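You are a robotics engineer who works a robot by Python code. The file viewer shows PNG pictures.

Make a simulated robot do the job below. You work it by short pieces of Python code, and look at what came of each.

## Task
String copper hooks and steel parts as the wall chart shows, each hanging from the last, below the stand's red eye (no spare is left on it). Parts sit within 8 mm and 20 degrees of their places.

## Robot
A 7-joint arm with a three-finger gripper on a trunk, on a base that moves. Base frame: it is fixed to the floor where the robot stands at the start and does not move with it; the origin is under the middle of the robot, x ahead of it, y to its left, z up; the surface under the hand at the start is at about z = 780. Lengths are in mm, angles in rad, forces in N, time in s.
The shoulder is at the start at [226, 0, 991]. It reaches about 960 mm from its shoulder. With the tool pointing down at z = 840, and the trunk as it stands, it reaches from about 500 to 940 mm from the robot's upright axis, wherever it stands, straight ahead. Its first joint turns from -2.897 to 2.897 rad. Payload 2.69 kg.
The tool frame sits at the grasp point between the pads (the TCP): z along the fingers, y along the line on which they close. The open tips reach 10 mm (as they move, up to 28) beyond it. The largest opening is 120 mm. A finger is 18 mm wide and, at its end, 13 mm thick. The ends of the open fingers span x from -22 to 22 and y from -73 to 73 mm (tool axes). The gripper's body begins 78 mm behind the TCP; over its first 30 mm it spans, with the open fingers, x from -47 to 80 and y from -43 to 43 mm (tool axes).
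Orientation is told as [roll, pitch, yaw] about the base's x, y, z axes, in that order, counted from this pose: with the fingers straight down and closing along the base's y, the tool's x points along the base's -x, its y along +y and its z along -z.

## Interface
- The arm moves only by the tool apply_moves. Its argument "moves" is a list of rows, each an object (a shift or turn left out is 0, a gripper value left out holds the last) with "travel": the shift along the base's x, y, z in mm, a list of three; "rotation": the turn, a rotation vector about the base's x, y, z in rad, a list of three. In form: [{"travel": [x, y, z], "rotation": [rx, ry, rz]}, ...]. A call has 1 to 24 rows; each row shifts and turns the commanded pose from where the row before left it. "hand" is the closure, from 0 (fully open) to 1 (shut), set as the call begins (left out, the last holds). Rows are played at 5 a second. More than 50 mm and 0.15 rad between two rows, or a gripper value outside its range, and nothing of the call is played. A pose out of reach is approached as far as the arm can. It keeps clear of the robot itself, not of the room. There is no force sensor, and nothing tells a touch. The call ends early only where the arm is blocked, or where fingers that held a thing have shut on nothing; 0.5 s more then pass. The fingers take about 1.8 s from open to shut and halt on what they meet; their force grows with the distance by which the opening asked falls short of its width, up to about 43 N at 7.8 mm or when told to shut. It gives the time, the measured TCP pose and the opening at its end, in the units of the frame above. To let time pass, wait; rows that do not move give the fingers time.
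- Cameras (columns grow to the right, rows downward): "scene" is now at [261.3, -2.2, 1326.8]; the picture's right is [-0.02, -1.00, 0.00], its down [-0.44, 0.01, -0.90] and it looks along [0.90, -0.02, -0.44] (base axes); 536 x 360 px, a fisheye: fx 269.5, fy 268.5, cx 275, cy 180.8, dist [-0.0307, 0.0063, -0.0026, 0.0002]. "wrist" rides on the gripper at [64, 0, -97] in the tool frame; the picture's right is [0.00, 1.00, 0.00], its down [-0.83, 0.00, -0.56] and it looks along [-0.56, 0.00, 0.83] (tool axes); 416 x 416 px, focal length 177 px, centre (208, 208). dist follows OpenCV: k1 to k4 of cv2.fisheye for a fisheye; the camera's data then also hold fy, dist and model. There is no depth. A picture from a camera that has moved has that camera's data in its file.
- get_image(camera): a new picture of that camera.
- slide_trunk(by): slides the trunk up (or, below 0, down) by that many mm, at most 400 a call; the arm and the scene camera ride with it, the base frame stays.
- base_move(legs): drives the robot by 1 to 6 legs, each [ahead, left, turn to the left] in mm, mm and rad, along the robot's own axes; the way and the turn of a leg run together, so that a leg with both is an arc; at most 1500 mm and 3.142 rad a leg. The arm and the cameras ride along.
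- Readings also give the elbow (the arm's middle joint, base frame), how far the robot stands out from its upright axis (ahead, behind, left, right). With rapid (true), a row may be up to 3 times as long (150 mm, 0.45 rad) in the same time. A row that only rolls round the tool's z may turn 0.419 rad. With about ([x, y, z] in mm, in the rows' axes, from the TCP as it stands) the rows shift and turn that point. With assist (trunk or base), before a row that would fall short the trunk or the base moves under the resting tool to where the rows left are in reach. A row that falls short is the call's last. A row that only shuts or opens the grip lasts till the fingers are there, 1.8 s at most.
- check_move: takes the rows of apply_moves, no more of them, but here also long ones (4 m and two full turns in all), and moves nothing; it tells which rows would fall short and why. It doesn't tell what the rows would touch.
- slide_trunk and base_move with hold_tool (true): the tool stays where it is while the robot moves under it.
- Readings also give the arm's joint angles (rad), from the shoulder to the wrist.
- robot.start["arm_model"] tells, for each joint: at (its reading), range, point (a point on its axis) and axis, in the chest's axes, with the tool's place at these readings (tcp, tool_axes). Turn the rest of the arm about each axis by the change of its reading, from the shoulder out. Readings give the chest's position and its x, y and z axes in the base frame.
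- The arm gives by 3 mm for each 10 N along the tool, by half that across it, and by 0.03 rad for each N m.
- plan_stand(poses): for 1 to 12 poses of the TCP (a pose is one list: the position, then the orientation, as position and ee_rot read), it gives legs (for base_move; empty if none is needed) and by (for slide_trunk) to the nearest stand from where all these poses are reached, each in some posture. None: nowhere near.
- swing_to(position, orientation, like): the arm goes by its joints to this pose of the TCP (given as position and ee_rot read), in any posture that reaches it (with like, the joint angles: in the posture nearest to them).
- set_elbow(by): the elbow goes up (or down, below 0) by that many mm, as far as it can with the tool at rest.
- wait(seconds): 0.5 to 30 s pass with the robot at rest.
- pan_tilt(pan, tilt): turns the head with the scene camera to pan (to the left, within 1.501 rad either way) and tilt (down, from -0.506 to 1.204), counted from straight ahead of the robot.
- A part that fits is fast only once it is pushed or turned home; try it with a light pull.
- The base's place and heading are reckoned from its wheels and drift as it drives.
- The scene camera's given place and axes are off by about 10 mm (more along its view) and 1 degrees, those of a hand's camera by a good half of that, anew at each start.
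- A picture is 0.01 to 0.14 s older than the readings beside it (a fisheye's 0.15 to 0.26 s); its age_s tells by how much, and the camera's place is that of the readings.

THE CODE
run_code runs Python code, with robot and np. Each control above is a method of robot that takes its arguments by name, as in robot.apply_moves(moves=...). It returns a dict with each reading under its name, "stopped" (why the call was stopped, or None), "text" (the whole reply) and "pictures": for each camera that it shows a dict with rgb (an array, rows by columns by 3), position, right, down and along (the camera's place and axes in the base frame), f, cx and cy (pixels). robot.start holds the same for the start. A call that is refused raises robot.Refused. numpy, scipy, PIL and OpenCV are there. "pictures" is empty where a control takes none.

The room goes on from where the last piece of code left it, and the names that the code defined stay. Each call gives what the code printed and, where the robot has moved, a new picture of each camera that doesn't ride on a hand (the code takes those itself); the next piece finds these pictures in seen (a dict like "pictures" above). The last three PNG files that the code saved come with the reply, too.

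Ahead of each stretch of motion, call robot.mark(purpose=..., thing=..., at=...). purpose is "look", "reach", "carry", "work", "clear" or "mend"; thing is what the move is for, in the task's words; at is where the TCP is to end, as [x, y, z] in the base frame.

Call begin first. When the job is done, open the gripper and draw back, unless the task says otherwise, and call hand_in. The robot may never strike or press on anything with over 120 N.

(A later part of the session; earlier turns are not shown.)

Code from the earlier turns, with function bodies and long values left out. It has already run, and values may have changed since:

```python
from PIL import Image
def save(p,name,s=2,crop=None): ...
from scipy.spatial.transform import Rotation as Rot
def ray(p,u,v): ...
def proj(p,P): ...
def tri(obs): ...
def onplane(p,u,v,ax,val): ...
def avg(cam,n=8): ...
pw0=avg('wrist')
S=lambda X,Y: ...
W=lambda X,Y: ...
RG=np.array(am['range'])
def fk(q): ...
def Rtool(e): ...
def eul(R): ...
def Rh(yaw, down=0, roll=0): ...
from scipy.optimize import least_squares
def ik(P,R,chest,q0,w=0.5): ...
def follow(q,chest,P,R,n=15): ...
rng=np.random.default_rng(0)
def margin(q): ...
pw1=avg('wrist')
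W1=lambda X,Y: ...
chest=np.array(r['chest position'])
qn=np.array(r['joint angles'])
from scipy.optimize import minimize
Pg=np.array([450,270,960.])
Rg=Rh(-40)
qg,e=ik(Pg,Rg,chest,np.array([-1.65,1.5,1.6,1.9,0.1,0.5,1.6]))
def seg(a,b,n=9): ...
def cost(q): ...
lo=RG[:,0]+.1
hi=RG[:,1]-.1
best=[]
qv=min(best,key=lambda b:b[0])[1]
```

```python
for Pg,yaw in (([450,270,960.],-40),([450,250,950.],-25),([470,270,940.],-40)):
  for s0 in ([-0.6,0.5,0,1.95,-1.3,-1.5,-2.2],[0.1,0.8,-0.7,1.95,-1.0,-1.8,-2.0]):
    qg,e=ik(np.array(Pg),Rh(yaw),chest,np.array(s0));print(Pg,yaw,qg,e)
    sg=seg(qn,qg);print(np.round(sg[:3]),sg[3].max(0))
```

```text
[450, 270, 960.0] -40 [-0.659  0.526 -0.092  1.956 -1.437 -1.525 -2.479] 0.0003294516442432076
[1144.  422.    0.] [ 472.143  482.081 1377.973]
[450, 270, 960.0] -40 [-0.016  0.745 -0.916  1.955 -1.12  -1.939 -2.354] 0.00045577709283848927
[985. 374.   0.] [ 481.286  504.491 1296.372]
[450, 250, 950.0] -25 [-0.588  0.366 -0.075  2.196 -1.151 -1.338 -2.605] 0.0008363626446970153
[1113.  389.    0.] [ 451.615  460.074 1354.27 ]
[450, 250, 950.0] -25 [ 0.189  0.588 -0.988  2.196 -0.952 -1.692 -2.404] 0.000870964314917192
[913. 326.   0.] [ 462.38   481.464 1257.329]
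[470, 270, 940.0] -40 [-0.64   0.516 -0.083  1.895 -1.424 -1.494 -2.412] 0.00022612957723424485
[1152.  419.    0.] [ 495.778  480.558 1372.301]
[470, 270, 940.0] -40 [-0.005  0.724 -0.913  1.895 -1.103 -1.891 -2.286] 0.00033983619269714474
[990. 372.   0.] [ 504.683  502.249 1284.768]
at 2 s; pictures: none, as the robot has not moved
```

```python
Pg=np.array([470,270,940.]);Rg=Rh(-35)
qg,e=ik(Pg,Rg,chest,np.array([-0.4,0.5,-0.35,1.95,-1.3,-1.6,-2.3]));print(qg)
lo=RG[:,0]+.1;lo[1]=0.2;hi=RG[:,1]-.1
best=[]
for x0 in ([0.4,0.6,-0.9,2.2,-1.0,0,-2.0],[0.2,0.4,-0.6,2.0,-1.0,0.3,-2.0]):
    s=minimize(cost,x0,method='SLSQP',bounds=list(zip(lo,hi)),options=dict(maxiter=50,eps=1e-4))
    best.append((s.fun,s.x));print(s.fun,s.x)
qv=min(best,key=lambda b:b[0])[1]
for a,b in ((qn,qv),(qv,qg)): print(seg(a,b))
print(fk(qv)[1],fk(qv)[2]+chest)
```

```text
[-0.389  0.501 -0.371  1.967 -1.275 -1.545 -2.422]
1036.8360594458347 [ 1.124  0.2   -1.427  2.172 -1.431  0.166 -2.043]
1107.2619769773687 [ 0.847  0.409 -1.079  2.15  -1.473  0.284 -1.798]
(np.float64(317.5597053177477), np.float64(97.91098798193195), np.float64(23.453230411075992), array([[ 235.509,  240.252, 1000.94 ],
       [ 252.06 ,  274.173,  960.595],
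       [ 269.686,  308.529,  936.737],
       [ 291.516,  337.875,  927.518],
       [ 318.541,  357.429,  929.248],
       [ 349.712,  363.864,  937.165],
       [ 382.36 ,  355.846,  946.244],
       [ 412.844,  334.265,  951.969],
       [ 437.293,  302.125,  950.971]]), 2.6681563062900655)
(np.float64(167.11252489218043), np.float64(68.14644512558851), np.float64(0.0), array([[437.293, 302.125, 950.971],
       [458.677, 288.347, 964.653],
       [476.084, 274.679, 978.329],
       [488.976, 262.151, 989.84 ],
       [497.038, 252.022, 996.627],
       [500.   , 245.882, 996.234],
       [497.341, 245.621, 986.855],
       [487.963, 253.169, 967.834],
       [470.   , 270.   , 940.   ]]), 1.4063387199695623)
[[-0.724  0.179  0.666]
 [ 0.252 -0.83   0.497]
 [ 0.642  0.528  0.556]] [[ -71.2    112.6   1091.8  ]
 [ -71.2    112.6    991.8  ]
 [ -61.959   93.23   885.942]
 [  -6.696   58.639  639.959]
 [  99.82    99.64   678.626]
 [ 280.481  185.111  820.085]
 [ 327.112  219.907  859.006]]
at 2 s; pictures: none, as the robot has not moved
```

```python
robot.mark(purpose='reach',thing='first copper hook',at=Pg.tolist())
pv,Rv,_=fk(qv)
try:
    r=robot.swing_to(position=(pv+chest).tolist(),orientation=eul(Rv).tolist(),like=qv.tolist());print(r['text'])
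    r=robot.swing_to(position=Pg.tolist(),orientation=eul(Rg).tolist(),like=qg.tolist());print(r['text'])
    ps2=avg('scene');pw2=avg('wrist')
    save(ps2,'s.png',3);save(pw2,'w.png',2.5)
except robot.Refused as ex: print(ex)
```

```text
it found no way there; nothing moved
at 2 s; pictures: scene
```

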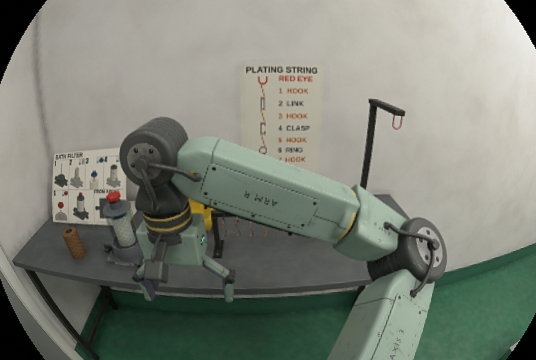

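```python
cur=dict(P=np.array(r['position']),R=Rtool(r['ee_rot']))
def rows_to(wps,P0=None,R0_=None,step=45,ang=0.14):
    P=cur['P'] if P0 is None else P0;R=cur['R'] if R0_ is None else R0_;rows=[]
    for w in wps:
        P1,R1=np.array(w[0],float),w[1];st=w[2] if len(w)>2 else step
        rv=Rot.from_matrix(R1@R.T).as_rotvec()
        n=max(1,int(np.ceil(max(np.linalg.norm(P1-P)/st,np.linalg.norm(rv)/ang))))
        rows+=[dict(travel=((P1-P)/n).tolist(),rotation=(rv/n).tolist()) for i in range(n)]
        P,R=P1,R1
    return rows
rows=rows_to([(Pg,Rg)]);print(len(rows));print(robot.check_move(moves=rows)['text'])
vias=[]
for l in (0.5,0.75,1.0):
    lo[1]=l
    s=minimize(cost,[0.7,l+.05,-1.1,2.15,-1.2,0.2,-1.8],method='SLSQP',bounds=list(zip(lo,hi)),options=dict(maxiter=50,eps=1e-4))
    vias.append(s.x);print(s.fun,s.x,[np.round(seg(a,b)[:3]) for a,b in ((qn,s.x),(s.x,qg))],fk(s.x)[0]+chest,fk(s.x)[1][:,2],fk(s.x)[2][5]+chest)
    print(robot.check_move(moves=rows_to([(fk(s.x)[0]+chest,fk(s.x)[1]),(Pg,Rg)],ang=.5,step=200))['text'])
```

```text
20
would fall short: row 6, 7, 8, 9, 10, 11, 12, 13, 14, 15, 16, 17, 18, 19, 20 (row 6: joint 2, 6 at its end (1 is at the shoulder); short by 8.0 mm and 0.087 rad; another posture of the arm reaches the last pose; with assist the robot looks for a place from which the rows are in reach)
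1123.6314852264122 [ 0.827  0.5   -1.107  2.149 -1.359  0.316 -2.009] [array([323., 103.,  30.]), array([278., 105.,   0.])] [ 427.553  324.529 1025.245] [0.455 0.711 0.537] [320.447 157.227 898.945]
every row is in reach
1180.0301515390188 [ 1.139  0.75  -1.54   2.206 -1.004  0.01  -2.123] [array([325., 107.,  30.]), array([309., 137.,   0.])] [428.74  305.366 976.562] [0.563 0.694 0.448] [296.165 141.943 871.063]
would fall short: row 7 (row 7: joint 5 at its end (1 is at the shoulder); short by 15.0 mm and 0.367 rad; another posture of the arm reaches the last pose; with assist the robot looks for a place from which the rows are in reach)
1280.2491978299365 [ 1.053  1.03  -1.317  2.138 -1.121  0.211 -1.905] [array([315.,  98.,  30.]), array([435., 150.,   0.])] [ 439.963  294.783 1043.434] [0.441 0.838 0.321] [336.046  97.523 967.915]
every row is in reach
at 2 s; pictures: scene
```

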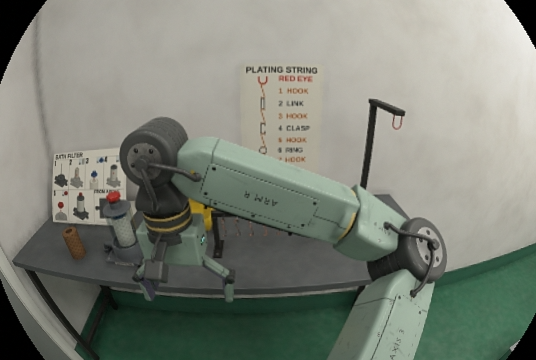

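```python
for v in (vias[0],vias[2]):
    base=[(fk(v)[0]+chest,fk(v)[1]),(Pg,Rg)]
    for yaw in (-50,-60,-70):
        rows=rows_to(base+[([562,242,872],Rh(yaw)),([510,242,890],Rh(yaw)),([560,-253,1120],Rh(0)),([640,-253,1120],Rh(0)),([560,-253,1120],Rh(0)),([500,-80,900],Rh(0))],ang=3,step=900)
        print(yaw,len(rows),robot.check_move(moves=rows)['text'])
```

```text
-50 8 would fall short: row 6 (row 6: joint 7 at its end (1 is at the shoulder); short by 5.0 mm and 0.0 rad; another posture of the arm reaches the last pose; with assist the robot looks for a place from which the rows are in reach)
-60 8 would fall short: row 6 (row 6: joint 7 at its end (1 is at the shoulder); short by 5.0 mm and 0.0 rad; another posture of the arm reaches the last pose; with assist the robot looks for a place from which the rows are in reach)
-70 8 would fall short: row 6 (row 6: joint 7 at its end (1 is at the shoulder); short by 5.0 mm and 0.0 rad; another posture of the arm reaches the last pose; with assist the robot looks for a place from which the rows are in reach)
-50 8 would fall short: row 5, 6, 7, 8 (row 5: joint 2, 5 at its end (1 is at the shoulder); short by 270.0 mm and 0.436 rad; another posture of the arm reaches the last pose; with assist the robot looks for a place from which the rows are in reach)
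-60 8 would fall short: row 5, 6, 7, 8 (row 5: joint 2, 5 at its end (1 is at the shoulder); short by 248.0 mm and 0.489 rad; another posture of the arm reaches the last pose; with assist the robot looks for a place from which the rows are in reach)
-70 8 would fall short: row 5, 6, 7, 8 (row 5: joint 2, 5 at its end (1 is at the shoulder); short by 229.0 mm and 0.506 rad; another posture of the arm reaches the last pose; with assist the robot looks for a place from which the rows are in reach)
at 2 s; pictures: scene
```

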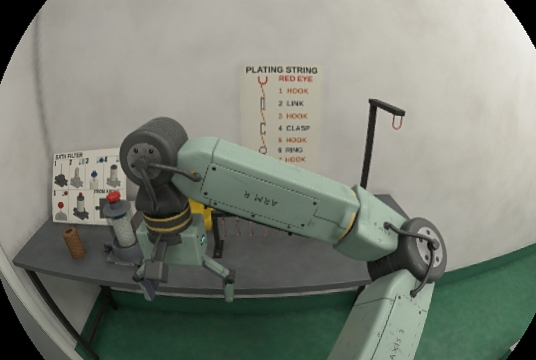

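```python
last=r
def go(wps,hand=None,step=45,ang=0.14,check=True,verbose=True):
    global last
    rows=rows_to(wps,step=step,ang=ang)
    n=int(np.ceil(len(rows)/24));k=int(np.ceil(len(rows)/n))
    for i in range(0,len(rows),k):
        ch=rows[i:i+k]
        if check:
            t=robot.check_move(moves=ch)['text']
            if 'every row' not in t: print('CHECK',t);return False
        kw={} if hand is None else dict(hand=hand)
        last=robot.apply_moves(moves=ch,**kw)
        if last['stopped']:
            print('STOPPED',last['text']);cur['P']=np.array(last['position']);cur['R']=Rtool(last['ee_rot']);return False
        for w in ch:
            cur['P']=cur['P']+w['travel'];cur['R']=Rot.from_rotvec(w['rotation']).as_matrix()@cur['R']
    if verbose: st()
    return True
def st():
    print('t',last['t'],'cmd',cur['P'].round(1),'pos',last['position'],'rot err',np.degrees(Rot.from_matrix(Rtool(last['ee_rot'])@cur['R'].T).as_rotvec()).round(2),'w',last['grip_width'],'q',np.round(last['joint angles'],2),'chest',last['chest position'])
Pg=np.array([470,270,920.])
robot.mark(purpose='reach',thing='first copper hook',at=Pg.tolist())
v=vias[0]
ok=go([(fk(v)[0]+chest,fk(v)[1]),(Pg,Rg)],hand=0.8,ang=0.148)
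ps2=avg('scene');pw2=avg('wrist')
save(ps2,'s.png',3);save(pw2,'w.png',2.5)
```

```text
t 9.6 cmd [470. 270. 920.] pos [469.9, 270.9, 920.7] rot err [0.08 0.07 0.02] w 24.5 q [ 0.05  0.65 -0.94  1.96 -1.08 -1.8  -2.27] chest [-171.5, 112.7, 991.6]
at 10 s; pictures: scene, s.png, w.png
```

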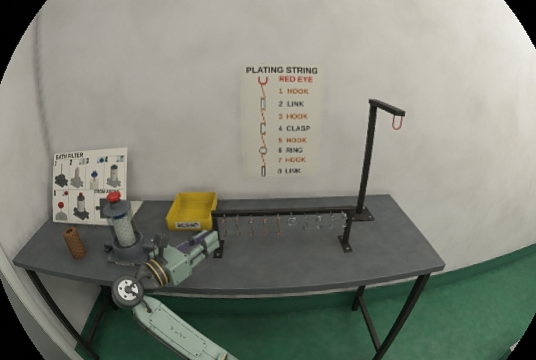

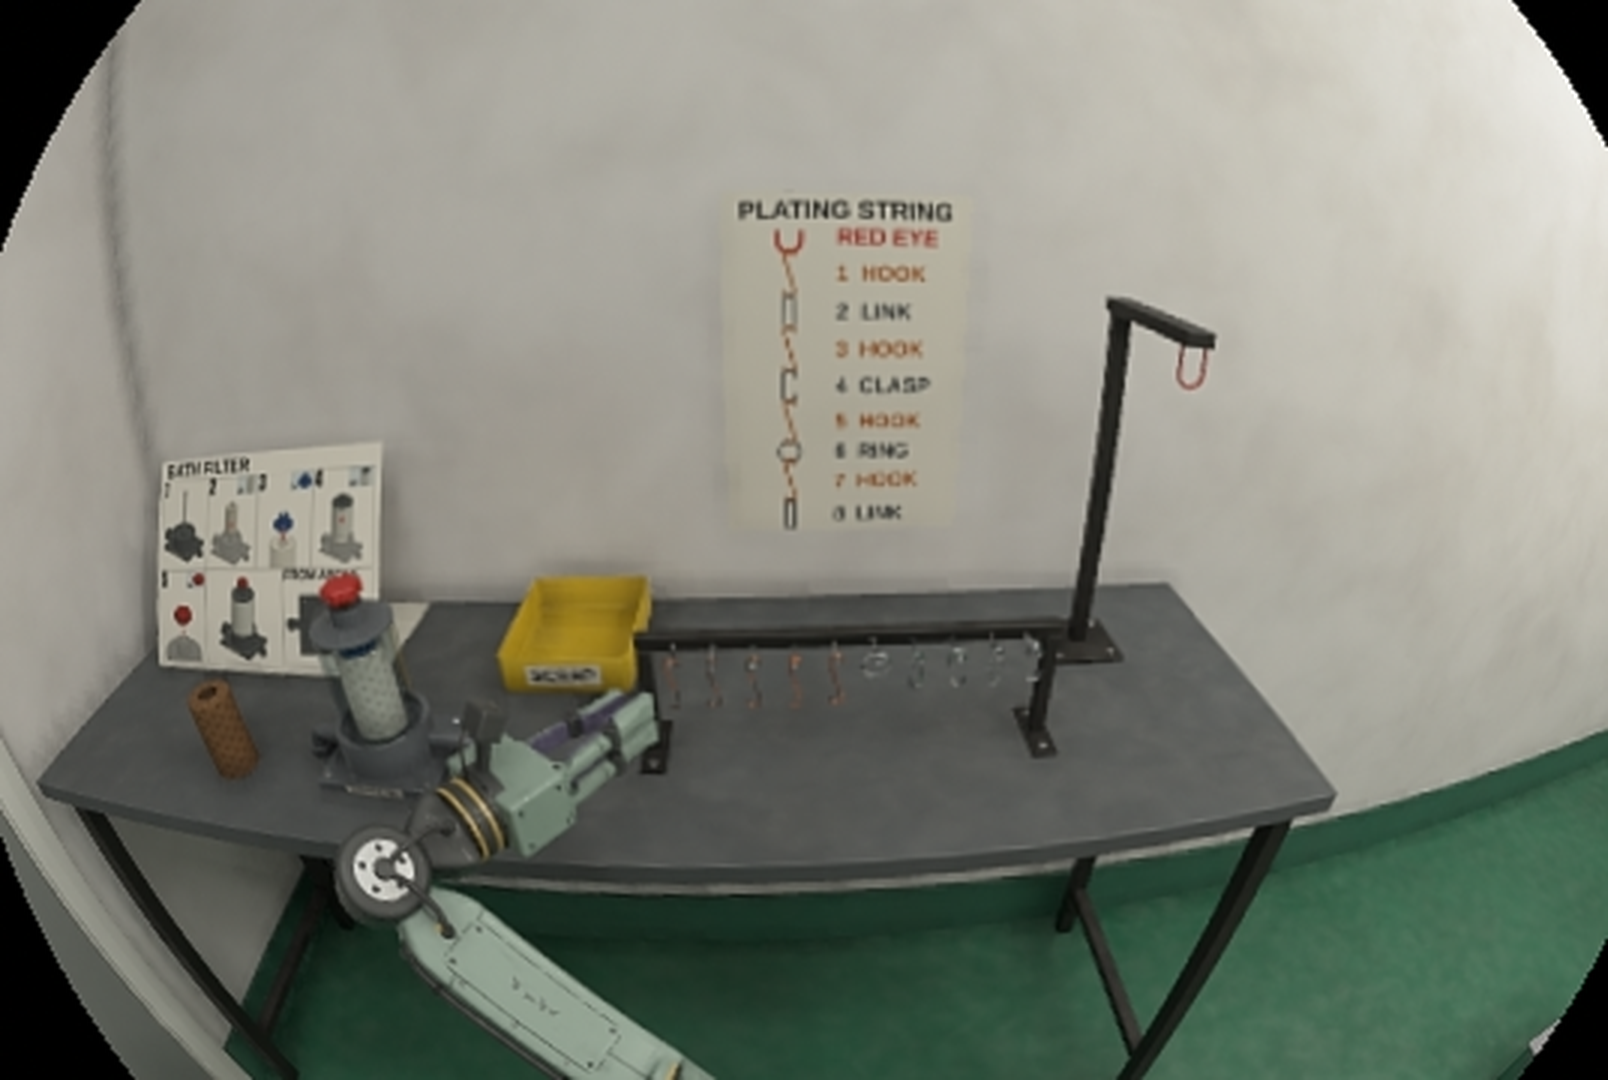

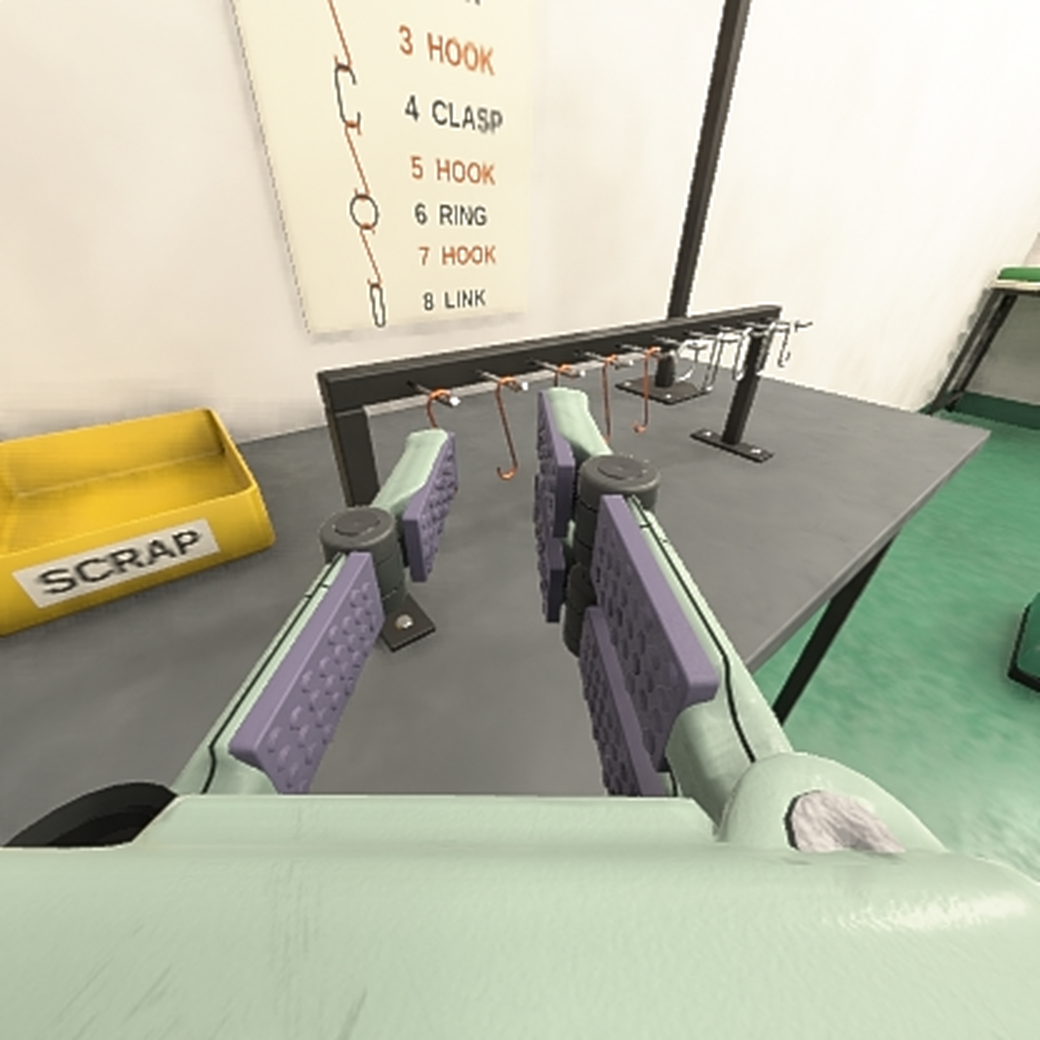

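```python
from PIL import ImageDraw
def zoom(p,name,box,s=None,pts=None,lines=None,gain=1.0):
    x0,y0,x1,y1=[int(b) for b in box]
    s=s or max(1,int(min(1400/(x1-x0),1100/(y1-y0))))
    a=np.clip(p['rgb']*gain,0,255).astype(np.uint8)
    im=Image.fromarray(a).crop((x0,y0,x1,y1)).resize(((x1-x0)*s,(y1-y0)*s),Image.BICUBIC)
    d=ImageDraw.Draw(im);tk=10 if s<10 else 5
    for u in range((x0//tk+1)*tk,x1,tk):
        d.line([((u-x0)*s,0),((u-x0)*s,8)],fill=(0,0,255));d.text(((u-x0)*s-8,9),str(u),fill=(0,0,255))
    for v in range((y0//tk+1)*tk,y1,tk):
        d.line([(0,(v-y0)*s),(8,(v-y0)*s)],fill=(0,0,255));d.text((10,(v-y0)*s-5),str(v),fill=(0,0,255))
    if pts is not None:
        for u,v in pts:
            X,Y=(u-x0)*s,(v-y0)*s;d.ellipse([X-1.5,Y-1.5,X+1.5,Y+1.5],fill=(0,255,255))
    for L in (lines or []):
        d.line([((u-x0)*s,(v-y0)*s) for u,v in L],fill=(0,255,0))
    if name: im.save(name);print(name,'origin',(x0,y0),'scale',s)
    return im
zoom(pw2,'a.png',(120,130,240,270),8);zoom(pw2,'b.png',(220,110,340,200),10);zoom(pw1,'c.png',(50,255,230,325),8)
```

```text
a.png origin (120, 130) scale 8
b.png origin (220, 110) scale 10
c.png origin (50, 255) scale 8
at 10 s; pictures: a.png, b.png, c.png
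```

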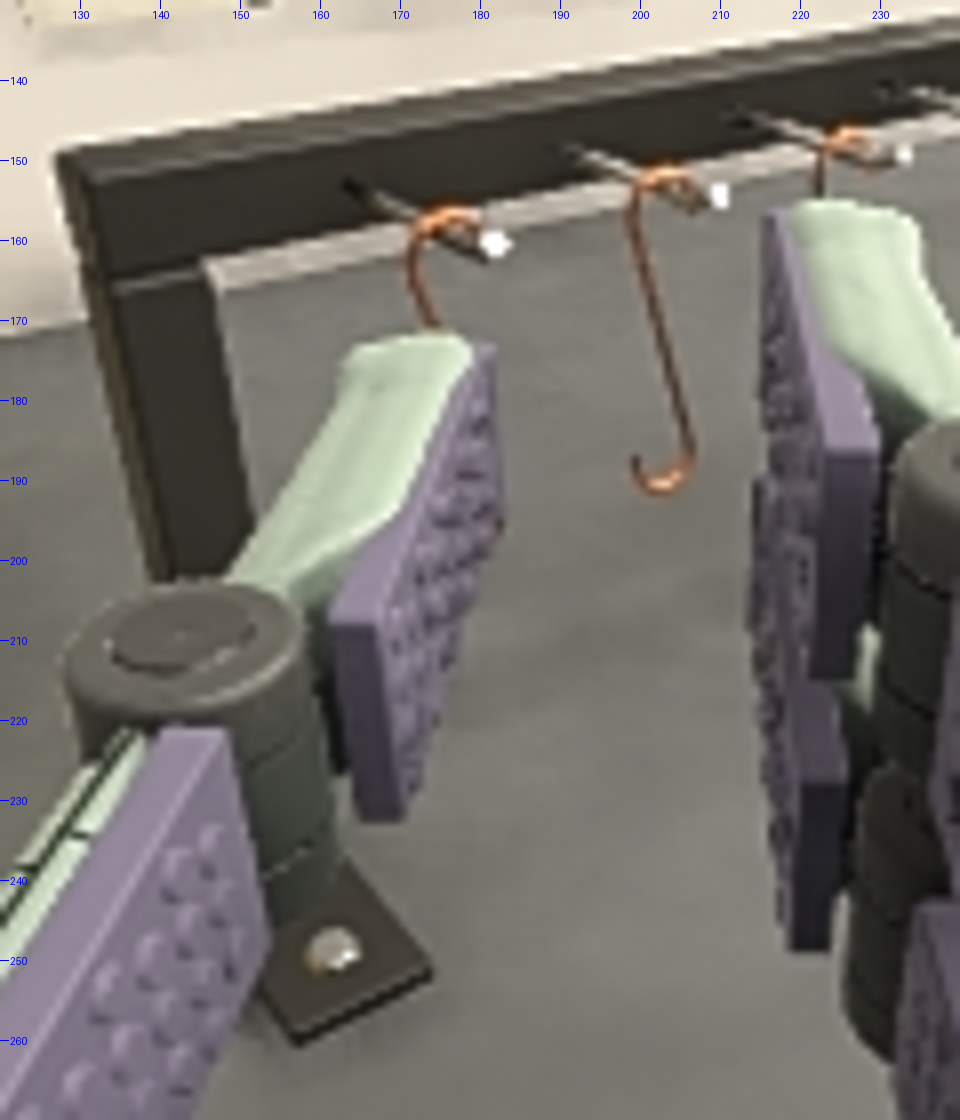

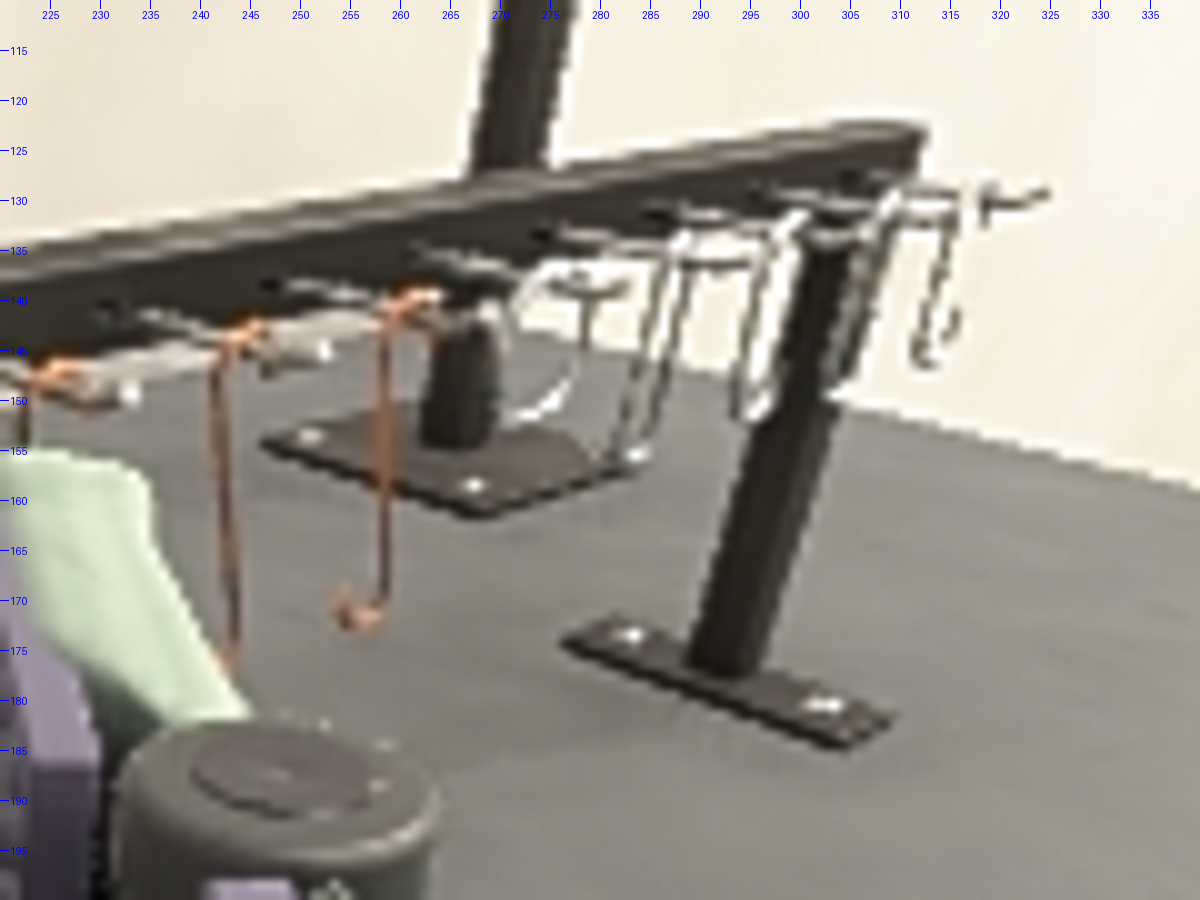

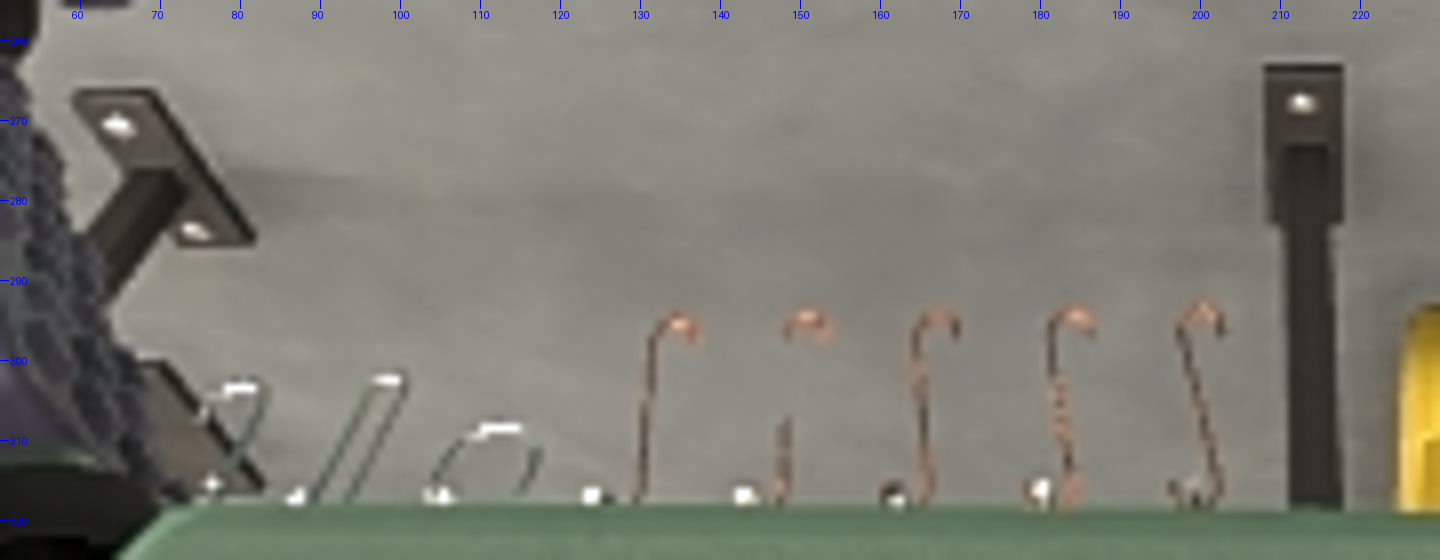

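```python
zoom(pw1,'a.png',(30,170,130,270),8);zoom(pw1,'b.png',(265,155,365,285),8)
```

```text
a.png origin (30, 170) scale 8
b.png origin (265, 155) scale 8
at 10 s; pictures: a.png, b.png
```

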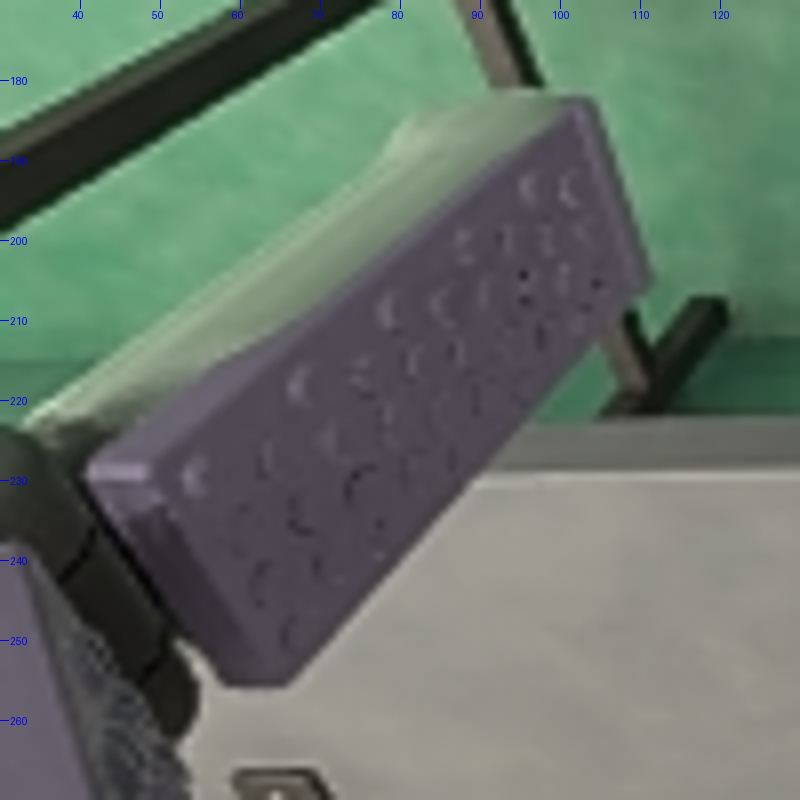

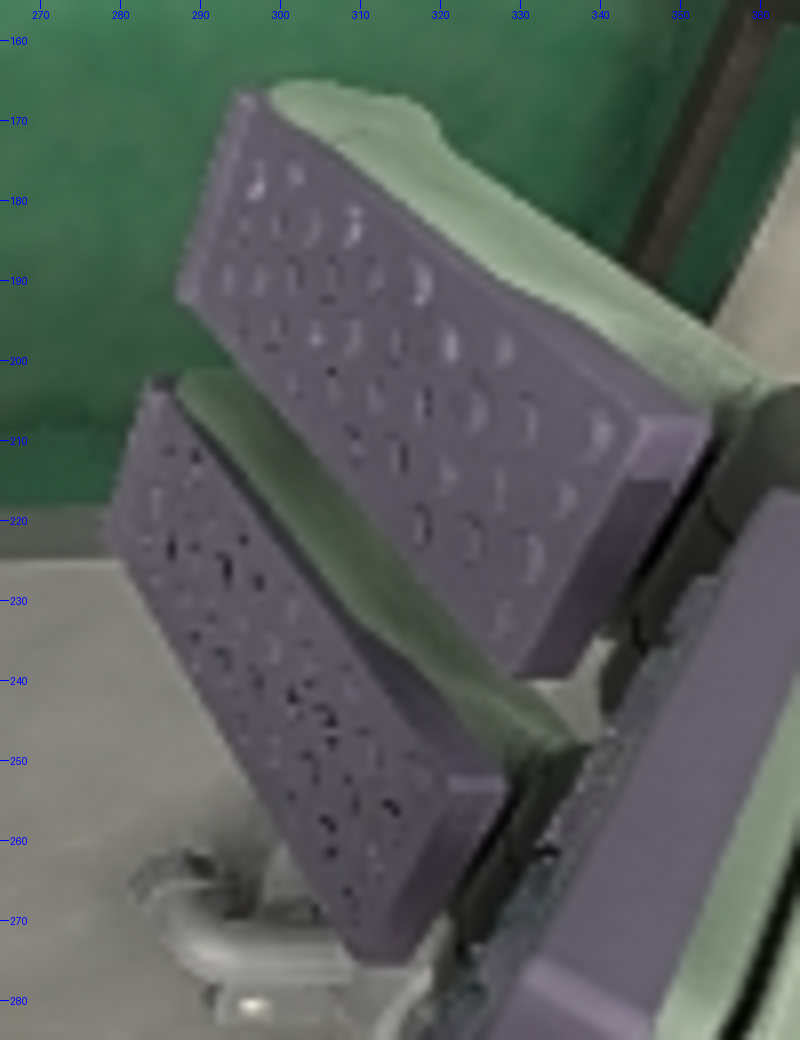

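```python
PAD=[ # state, side, centre x, top(+1)/bottom(-1), tip(0)/rear(1), u, v
(0,-1,0,1,0,104.2,182.2),(0,-1,0,-1,0,111.8,205.3),(0,-1,0,1,1,49,228.3),(0,-1,0,-1,1,66,255.8),
(0,1,13,1,0,294.3,166),(0,1,13,-1,0,286.9,192),(0,1,13,1,1,345,207.3),(0,1,13,-1,1,329,239.5),
(0,1,-13,1,0,283.2,201.8),(0,1,-13,-1,0,277.5,222),(0,1,-13,1,1,321.3,252),(0,1,-13,-1,1,309.5,275.5),
(1,-1,0,1,0,182,173),(1,-1,0,1,1,166.8,207.8),(1,-1,0,-1,1,170.5,232.7),(1,1,13,1,0,215.2,156),(1,1,13,1,1,222.8,186.2),(1,1,13,-1,1,221.3,214.7),
(1,1,-13,1,0,214,189.8),(1,1,-13,1,1,220.2,227.4),(1,1,-13,-1,1,218.5,248.8)]
Rm=Rtool(last['ee_rot']);Pm=np.array(last['position'])
print(Rm.T@(pw2['position']-Pm),Rm.T@pw2['right'],Rm.T@pw2['down'],Rm.T@pw2['along'])
R_=Rtool(robot.start['ee_rot']);print(R_.T@(pw0['position']-robot.start['position']),R_.T@pw0['right'],R_.T@pw0['down'],R_.T@pw0['along'])
R_=Rtool(r['ee_rot']);print(R_.T@(pw1['position']-r['position']),R_.T@pw1['right'],R_.T@pw1['down'],R_.T@pw1['along'])
a_=np.arcsin(0.557)
camT=dict(position=np.array([64.,0,-97]),right=np.array([0,1.,0]),down=np.array([-np.cos(a_),0,-np.sin(a_)]),along=np.array([-np.sin(a_),0,np.cos(a_)]),f=177.3,cx=208.,cy=208.)
def corr(p,c,d=None):
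    M=np.array([p['right'],p['down'],p['along']]).T
    q=dict(p);q['position']=p['position']+M@c[:3];M=M@Rot.from_rotvec(c[3:6]).as_matrix()
    if d is not None:
        q['position']=q['position']+d[:3];M=Rot.from_rotvec(d[3:6]).as_matrix()@M
    q['right'],q['down'],q['along']=M.T;return q
views={0:pw0,1:pw1,2:pw2}
OBS=[('Lb',0,279.4,163.6),('Rb',0,58.4,169.8),('h1',0,278.4,176.6),('h2',0,251.6,178),('h3',0,224,178.6),('h4',0,197,179.6),('h5',0,170,180.4),
('t2',0,261.4,187.2),('t3',0,227.6,188.2),('t4',0,193.8,189.4),('t5',0,160.4,189.8),
('Lb',1,212.7,267.8),('Rb',1,64.6,270.6),('Rb2',1,74.2,283.7),('h1',1,200.2,293.4),('h2',1,184.2,293.8),('h3',1,167.5,294.1),('h4',1,151,294.4),('h5',1,134.8,294.9),
('t1',1,198.8,316),('t2',1,180.2,316.2),('t3',1,161.8,316.6),('t4',1,143,316.7),('t5',1,124,316.9),
('Lb',2,161.7,248.6),('Rb',2,302.2,180.4),('Rb2',2,283.2,173.4),('h2',2,202.5,190.8),('h5',2,255.8,172.4),('t1',2,181.8,160.3),('t2',2,209.8,154.3),('t3',2,233,149.3),('t4',2,252.4,145)]
def bundle():
    names=sorted({o[0] for o in OBS if sum(x[0]==o[0] for x in OBS)>1});vs=sorted(views)
    X0=np.concatenate([tri([(views[o[1]],o[2],o[3]) for o in OBS if o[0]==n])[0] for n in names])
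    nv=len(vs)
    def f(x):
        c=x[:6];hw,L,z0,z1,dy=x[6:11];D=x[11:11+6*nv].reshape(-1,6);X=x[11+6*nv:].reshape(-1,3)
        cam={v:corr(views[v],c,D[i]) for i,v in enumerate(vs)};res=[]
        for n,v,u,w in OBS:
            if n in names: res+=list((proj(cam[v],X[names.index(n)])[0]-[u,w])/0.4)
        ct=corr(camT,c)
        for s,sd,cx,tb,re,u,w in PAD:
            res+=list((proj(ct,np.array([cx+tb*hw,sd*((60.1,12.25)[s]+dy),(z0,z1)[s]-re*L]))[0]-[u,w])/1.0)
        res+=list(c[:3]/5)+list(c[3:]/0.01)+[(hw-9)/1,(z0-10)/1,(z1-27.5)/1,dy/1]
        for i,v in enumerate(vs): res+=list(D[i]/([4,4,.5,.002,.002,.008] if v==0 else [.5,.5,.5,.002,.002,.002]))
        return np.array(res)
    s=least_squares(f,np.r_[np.zeros(6),9,40,10,27.5,0,np.zeros(6*nv),X0],loss='soft_l1',x_scale='jac')
    sd=np.sqrt(np.diag(np.linalg.inv(s.jac.T@s.jac)))
    print('cam',s.x[:6],'sd',sd[:6],'pad',s.x[6:11],'rms',np.sqrt(np.mean(s.fun**2)),'max',np.abs(s.fun).max(),np.abs(s.fun).argmax()//2)
    return s.x[:6],dict(zip(names,s.x[11+6*nv:].reshape(-1,3))),dict(zip(vs,s.x[11:11+6*nv].reshape(-1,6))),s
CAL,PTS,DV,s=bundle()
for k,v in PTS.items():print(k,v)
print(DV);print(s.fun.round(1))
```

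```text
[ 63.731   1.191 -96.904] [ 0.004  1.    -0.   ] [-0.83   0.003 -0.558] [-0.558  0.003  0.83 ]
[ 65.103  -0.897 -96.864] [ 0.005  1.    -0.001] [-0.832  0.003 -0.555] [-0.555  0.003  0.832]
[ 62.303  -0.273 -97.562] [ 0.004  1.    -0.001] [-0.832  0.003 -0.555] [-0.555  0.003  0.832]
cam [ 6.164  3.563  2.01   0.008  0.01  -0.012] sd [0.423 0.65  1.003 0.003 0.003 0.003] pad [ 8.722 47.708  9.86  27.907  1.704] rms 0.6660010378938694 max 2.59703827921615 48
Lb [571.73  267.689 787.276]
Rb [ 592.952 -134.978  786.427]
Rb2 [ 649.151 -130.349  788.094]
h1 [563.485 237.394 865.125]
h2 [566.616 200.297 864.913]
h3 [568.765 161.577 864.231]
h4 [571.34  123.274 863.871]
h5 [573.52   85.087 864.187]
t1 [553.423 235.828 918.07 ]
t2 [554.373 198.415 918.347]
t3 [556.34  160.674 918.435]
t4 [558.635 122.665 918.36 ]
t5 [560.248  84.91  918.279]
{0: array([-6.623,  3.401, -0.046, -0.   , -0.   ,  0.003]), 1: array([-0.03 , -0.243, -0.047, -0.   , -0.   , -0.001]), 2: array([0.084, 0.19 , 0.094, 0.   , 0.001, 0.   ])}
[ 0.3  0.5 -0.2  0.3 -0.3 -0.2 -0.2 -0.1 -0.1 -0.  -0.2 -0.1  0.3  0.3
  0.1  0.1  0.2 -0.1  0.1 -0.4  0.   0.   0.   0.   0.4  0.4 -0.   0.
  0.6  0.4  0.3  0.7  0.2  0.1  0.3  0.1 -0.4  0.1 -0.1 -0.6 -0.2 -0.5
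 -1.  -0.6 -1.   0.  -0.  -0.   0.4  0.2  0.5  0.6  0.   0.1  0.   0.3
  0.3  0.3 -0.1 -0.3 -0.1 -0.2 -0.5 -0.4 -0.7 -0.1 -0.8 -0.1 -0.8 -0.8
  0.6  0.8  0.6  0.8  1.2 -0.1  1.2 -1.4 -0.3  0.3 -1.2  0.1  1.7 -0.4
  1.6 -1.  -0.4  0.7 -0.5 -0.2 -2.3 -0.3  0.9 -0.1  0.5  0.3  2.6 -0.1
 -0.3 -0.2 -0.7  0.5  2.3 -1.1 -0.5  0.1 -0.3  0.6  1.2  0.7  0.4  0.8
  1.  -1.2 -0.3 -0.1  0.4  1.7 -1.7  0.9 -0.1 -0.1 -0.1  0.4 -0.1 -0.5
 -0.1 -0.2 -0.  -0.5  0.2  0.4  0.2  0.1  0.3  0. ]
at 10 s; pictures: none, as the robot has not moved
```

```python
M_=np.array([[0.004,1,-0.0007],[-0.8313,0.003,-0.556],[-0.556,0.003,0.8313]]).T
U,_,Vt=np.linalg.svd(M_);MT=U@Vt
camT['right'],camT['down'],camT['along']=MT.T
def attach(p,P,R):
    q=dict(p);q['raw']=p;q['P']=np.array(P,float);q['R']=R
    q['position']=q['P']+R@camT['position'];q['right'],q['down'],q['along']=(R@MT).T;return q
def toolpose(p,rd,cmd=None):
    Rc=np.array([p['right'],p['down'],p['along']]).T@MT.T
    Rs=[Rc,Rtool(rd['ee_rot'])]+([cmd['R']] if cmd else [])
    R=Rot.from_matrix(Rs).mean().as_matrix()
    Ps=[p['position']-R@camT['position'],np.array(rd['position'])]+([cmd['P']]*2 if cmd else [])
    return np.mean(Ps,0),R
views={0:attach(pw0,*toolpose(pw0,robot.start)),1:attach(pw1,*toolpose(pw1,r)),2:attach(pw2,*toolpose(pw2,last,cur))}
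def bundle():
    names=sorted({o[0] for o in OBS if sum(x[0]==o[0] for x in OBS)>1});vs=sorted({o[1] for o in OBS})
    X0=np.concatenate([tri([(views[o[1]],o[2],o[3]) for o in OBS if o[0]==n])[0] for n in names])
    nv=len(vs);K=14
    def f(x):
        c=x[:6];hw,L,z0,z1,dy0,dy1,to0,to1=x[6:K];D=x[K:K+6*nv].reshape(-1,6);X=x[K+6*nv:].reshape(-1,3)
        cam={v:corr(views[v],c,D[i]) for i,v in enumerate(vs)};res=[]
        for n,v,u,w in OBS:
            if n in names: res+=list((proj(cam[v],X[names.index(n)])[0]-[u,w])/0.3)
        ct=corr(camT,c)
        for s,sd,cx,tb,re,u,w in PAD:
            res+=list((proj(ct,np.array([cx+tb*hw,sd*((60.1+dy0+re*to0,12.25+dy1+re*to1)[s]),(z0,z1)[s]-re*L]))[0]-[u,w])/0.8)
        res+=list(c[:3]/5)+list(c[3:]/0.01)+[(hw-9)/1,(z0-10)/1,(z1-27.5)/1,dy0/1,(dy1-dy0)/.5]
        for i,v in enumerate(vs): res+=list(D[i]/([4,4,.5,.002,.002,.008] if v==0 else [.6,.6,.6,.002,.002,.002]))
        return np.array(res)
    s=least_squares(f,np.r_[np.zeros(6),9,45,10,27.5,0,0,0,0,np.zeros(6*nv),X0],loss='soft_l1',x_scale='jac')
    sd=np.sqrt(np.diag(np.linalg.inv(s.jac.T@s.jac)))
    print('cam',s.x[:6],'sd',sd[:6],'pad',s.x[6:K],'rms',np.sqrt(np.mean(s.fun**2)).round(2),'max',np.abs(s.fun).max().round(1),np.abs(s.fun).argmax()//2)
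    return s.x[:6],dict(zip(names,s.x[K+6*nv:].reshape(-1,3))),dict(zip(vs,s.x[K:K+6*nv].reshape(-1,6))),s
CAL,PTS,DV,s=bundle()
for k,v in PTS.items():print(k,v)
print(DV)
def C(i): return corr(views[i],CAL,DV.get(i))
def hit(p,u,v,P,n):
    o,d=ray(p,u,v);return o+d*((P-o)@n)/(d@n)
n_=np.array([np.cos(.055),np.sin(.055),0])
for nm,u,v in [('bot',202.5,190.8),('btip',199.3,186.8),('bside',206,186.5),('tside',198.9,156.5),('top',203.2,151.8),('ttip',207.2,156.5)]:
    print(nm,hit(C(2),u,v,PTS['h2'],n_))
for nm,u,v in [('tside',171.5,163),('top',176.2,157.0),('ttip',180.4,162.8)]:
    print(nm,hit(C(2),u,v,PTS['h1'],n_))
```

```text
cam [ 5.848  2.473  3.504  0.002  0.01  -0.01 ] sd [0.338 0.566 1.027 0.003 0.002 0.002] pad [ 8.741 45.889  9.774 27.508  0.057 -0.145  1.919  2.08 ] rms 0.42 max 1.6 59
Lb [575.289 267.247 784.963]
Rb [ 595.67  -137.69   783.658]
Rb2 [ 652.428 -133.469  785.273]
h1 [566.472 236.78  863.437]
h2 [569.337 199.449 863.487]
h3 [571.471 160.641 862.622]
h4 [573.93  122.198 862.261]
h5 [575.999  83.849 862.52 ]
t1 [555.475 235.316 917.244]
t2 [556.694 197.564 917.226]
t3 [558.553 159.739 917.241]
t4 [560.774 121.649 917.076]
t5 [562.206  83.766 916.975]
{0: array([-6.258,  2.516,  0.115, -0.001, -0.   ,  0.002]), 1: array([ 0.016, -0.295, -0.184,  0.001,  0.001, -0.001]), 2: array([ 0.061,  0.232,  0.015, -0.   ,  0.   ,  0.   ])}
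bot [569.338 199.43  863.642]
btip [569.041 204.813 871.438]
bside [569.671 193.376 868.46 ]
tside [569.032 204.975 912.542]
top [569.391 198.456 917.139]
ttip [569.74  192.115 910.203]
tside [566.147 242.682 912.403]
top [566.499 236.287 917.901]
ttip [566.761 231.533 910.346]
at 10 s; pictures: none, as the robot has not moved
```

```python
def snap(n=6):
    p=avg('wrist',n);i=max(views)+1;views[i]=attach(p,*toolpose(p,last,cur));views[i]['w']=last['grip_width'];print('view',i);return i
def hookpts(top,e,tilt=0,H=54,Rr=6,ext=1.5,n=10):
    # top: crown of the upper bend; e: level direction toward the upper tip
    e=np.array(e,float);up=np.array([0,0,1.]);D=H-2*Rr;al=np.arcsin(2*Rr/D)
    a=np.linspace(0,np.pi+al,n);A=np.c_[Rr*np.cos(a),D/2+Rr*np.sin(a)];A=np.r_[[[Rr,D/2-ext]],A]
    Sg=np.linspace(A[-1],-A[-1],14)[1:-1];Q=np.r_[A,Sg,-A[::-1]];Q[:,1]-=H/2
    c,s_=np.cos(tilt),np.sin(tilt);Q=Q@np.array([[c,s_],[-s_,c]])
    return np.array(top)+Q[:,:1]*e+Q[:,1:]*up
dvec=lambda yaw:np.array([np.cos(np.radians(yaw)),np.sin(np.radians(yaw)),0])
G=PTS['h1']+[0,0,11]-17.5*dvec(-60)
robot.mark(purpose='reach',thing='first copper hook',at=G.tolist())
go([(G-40*dvec(-60),Rh(-60))],hand=0.85,step=25,ang=0.1)
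i=snap()
zoom(views[i],'a.png',(130,80,290,240),7,lines=[proj(C(i),hookpts(PTS[h]+[0,0,54],dvec(-87))) for h in('h1','h2','h3')]);zoom(views[i],'b.png',(130,80,290,240),7);save(views[i],'w.png',2.5)
```

```text
t 11.1 cmd [537.7 286.6 874.4] pos [539.5, 288.0, 876.0] rot err [-0.16 -0.29 -0.02] w 18.4 q [-0.39  0.83 -0.47  1.2  -1.34 -1.89 -1.97] chest [-171.9, 111.8, 990.6]
view 3
a.png origin (130, 80) scale 7
b.png origin (130, 80) scale 7
at 11 s; pictures: scene, a.png, b.png, w.png
```

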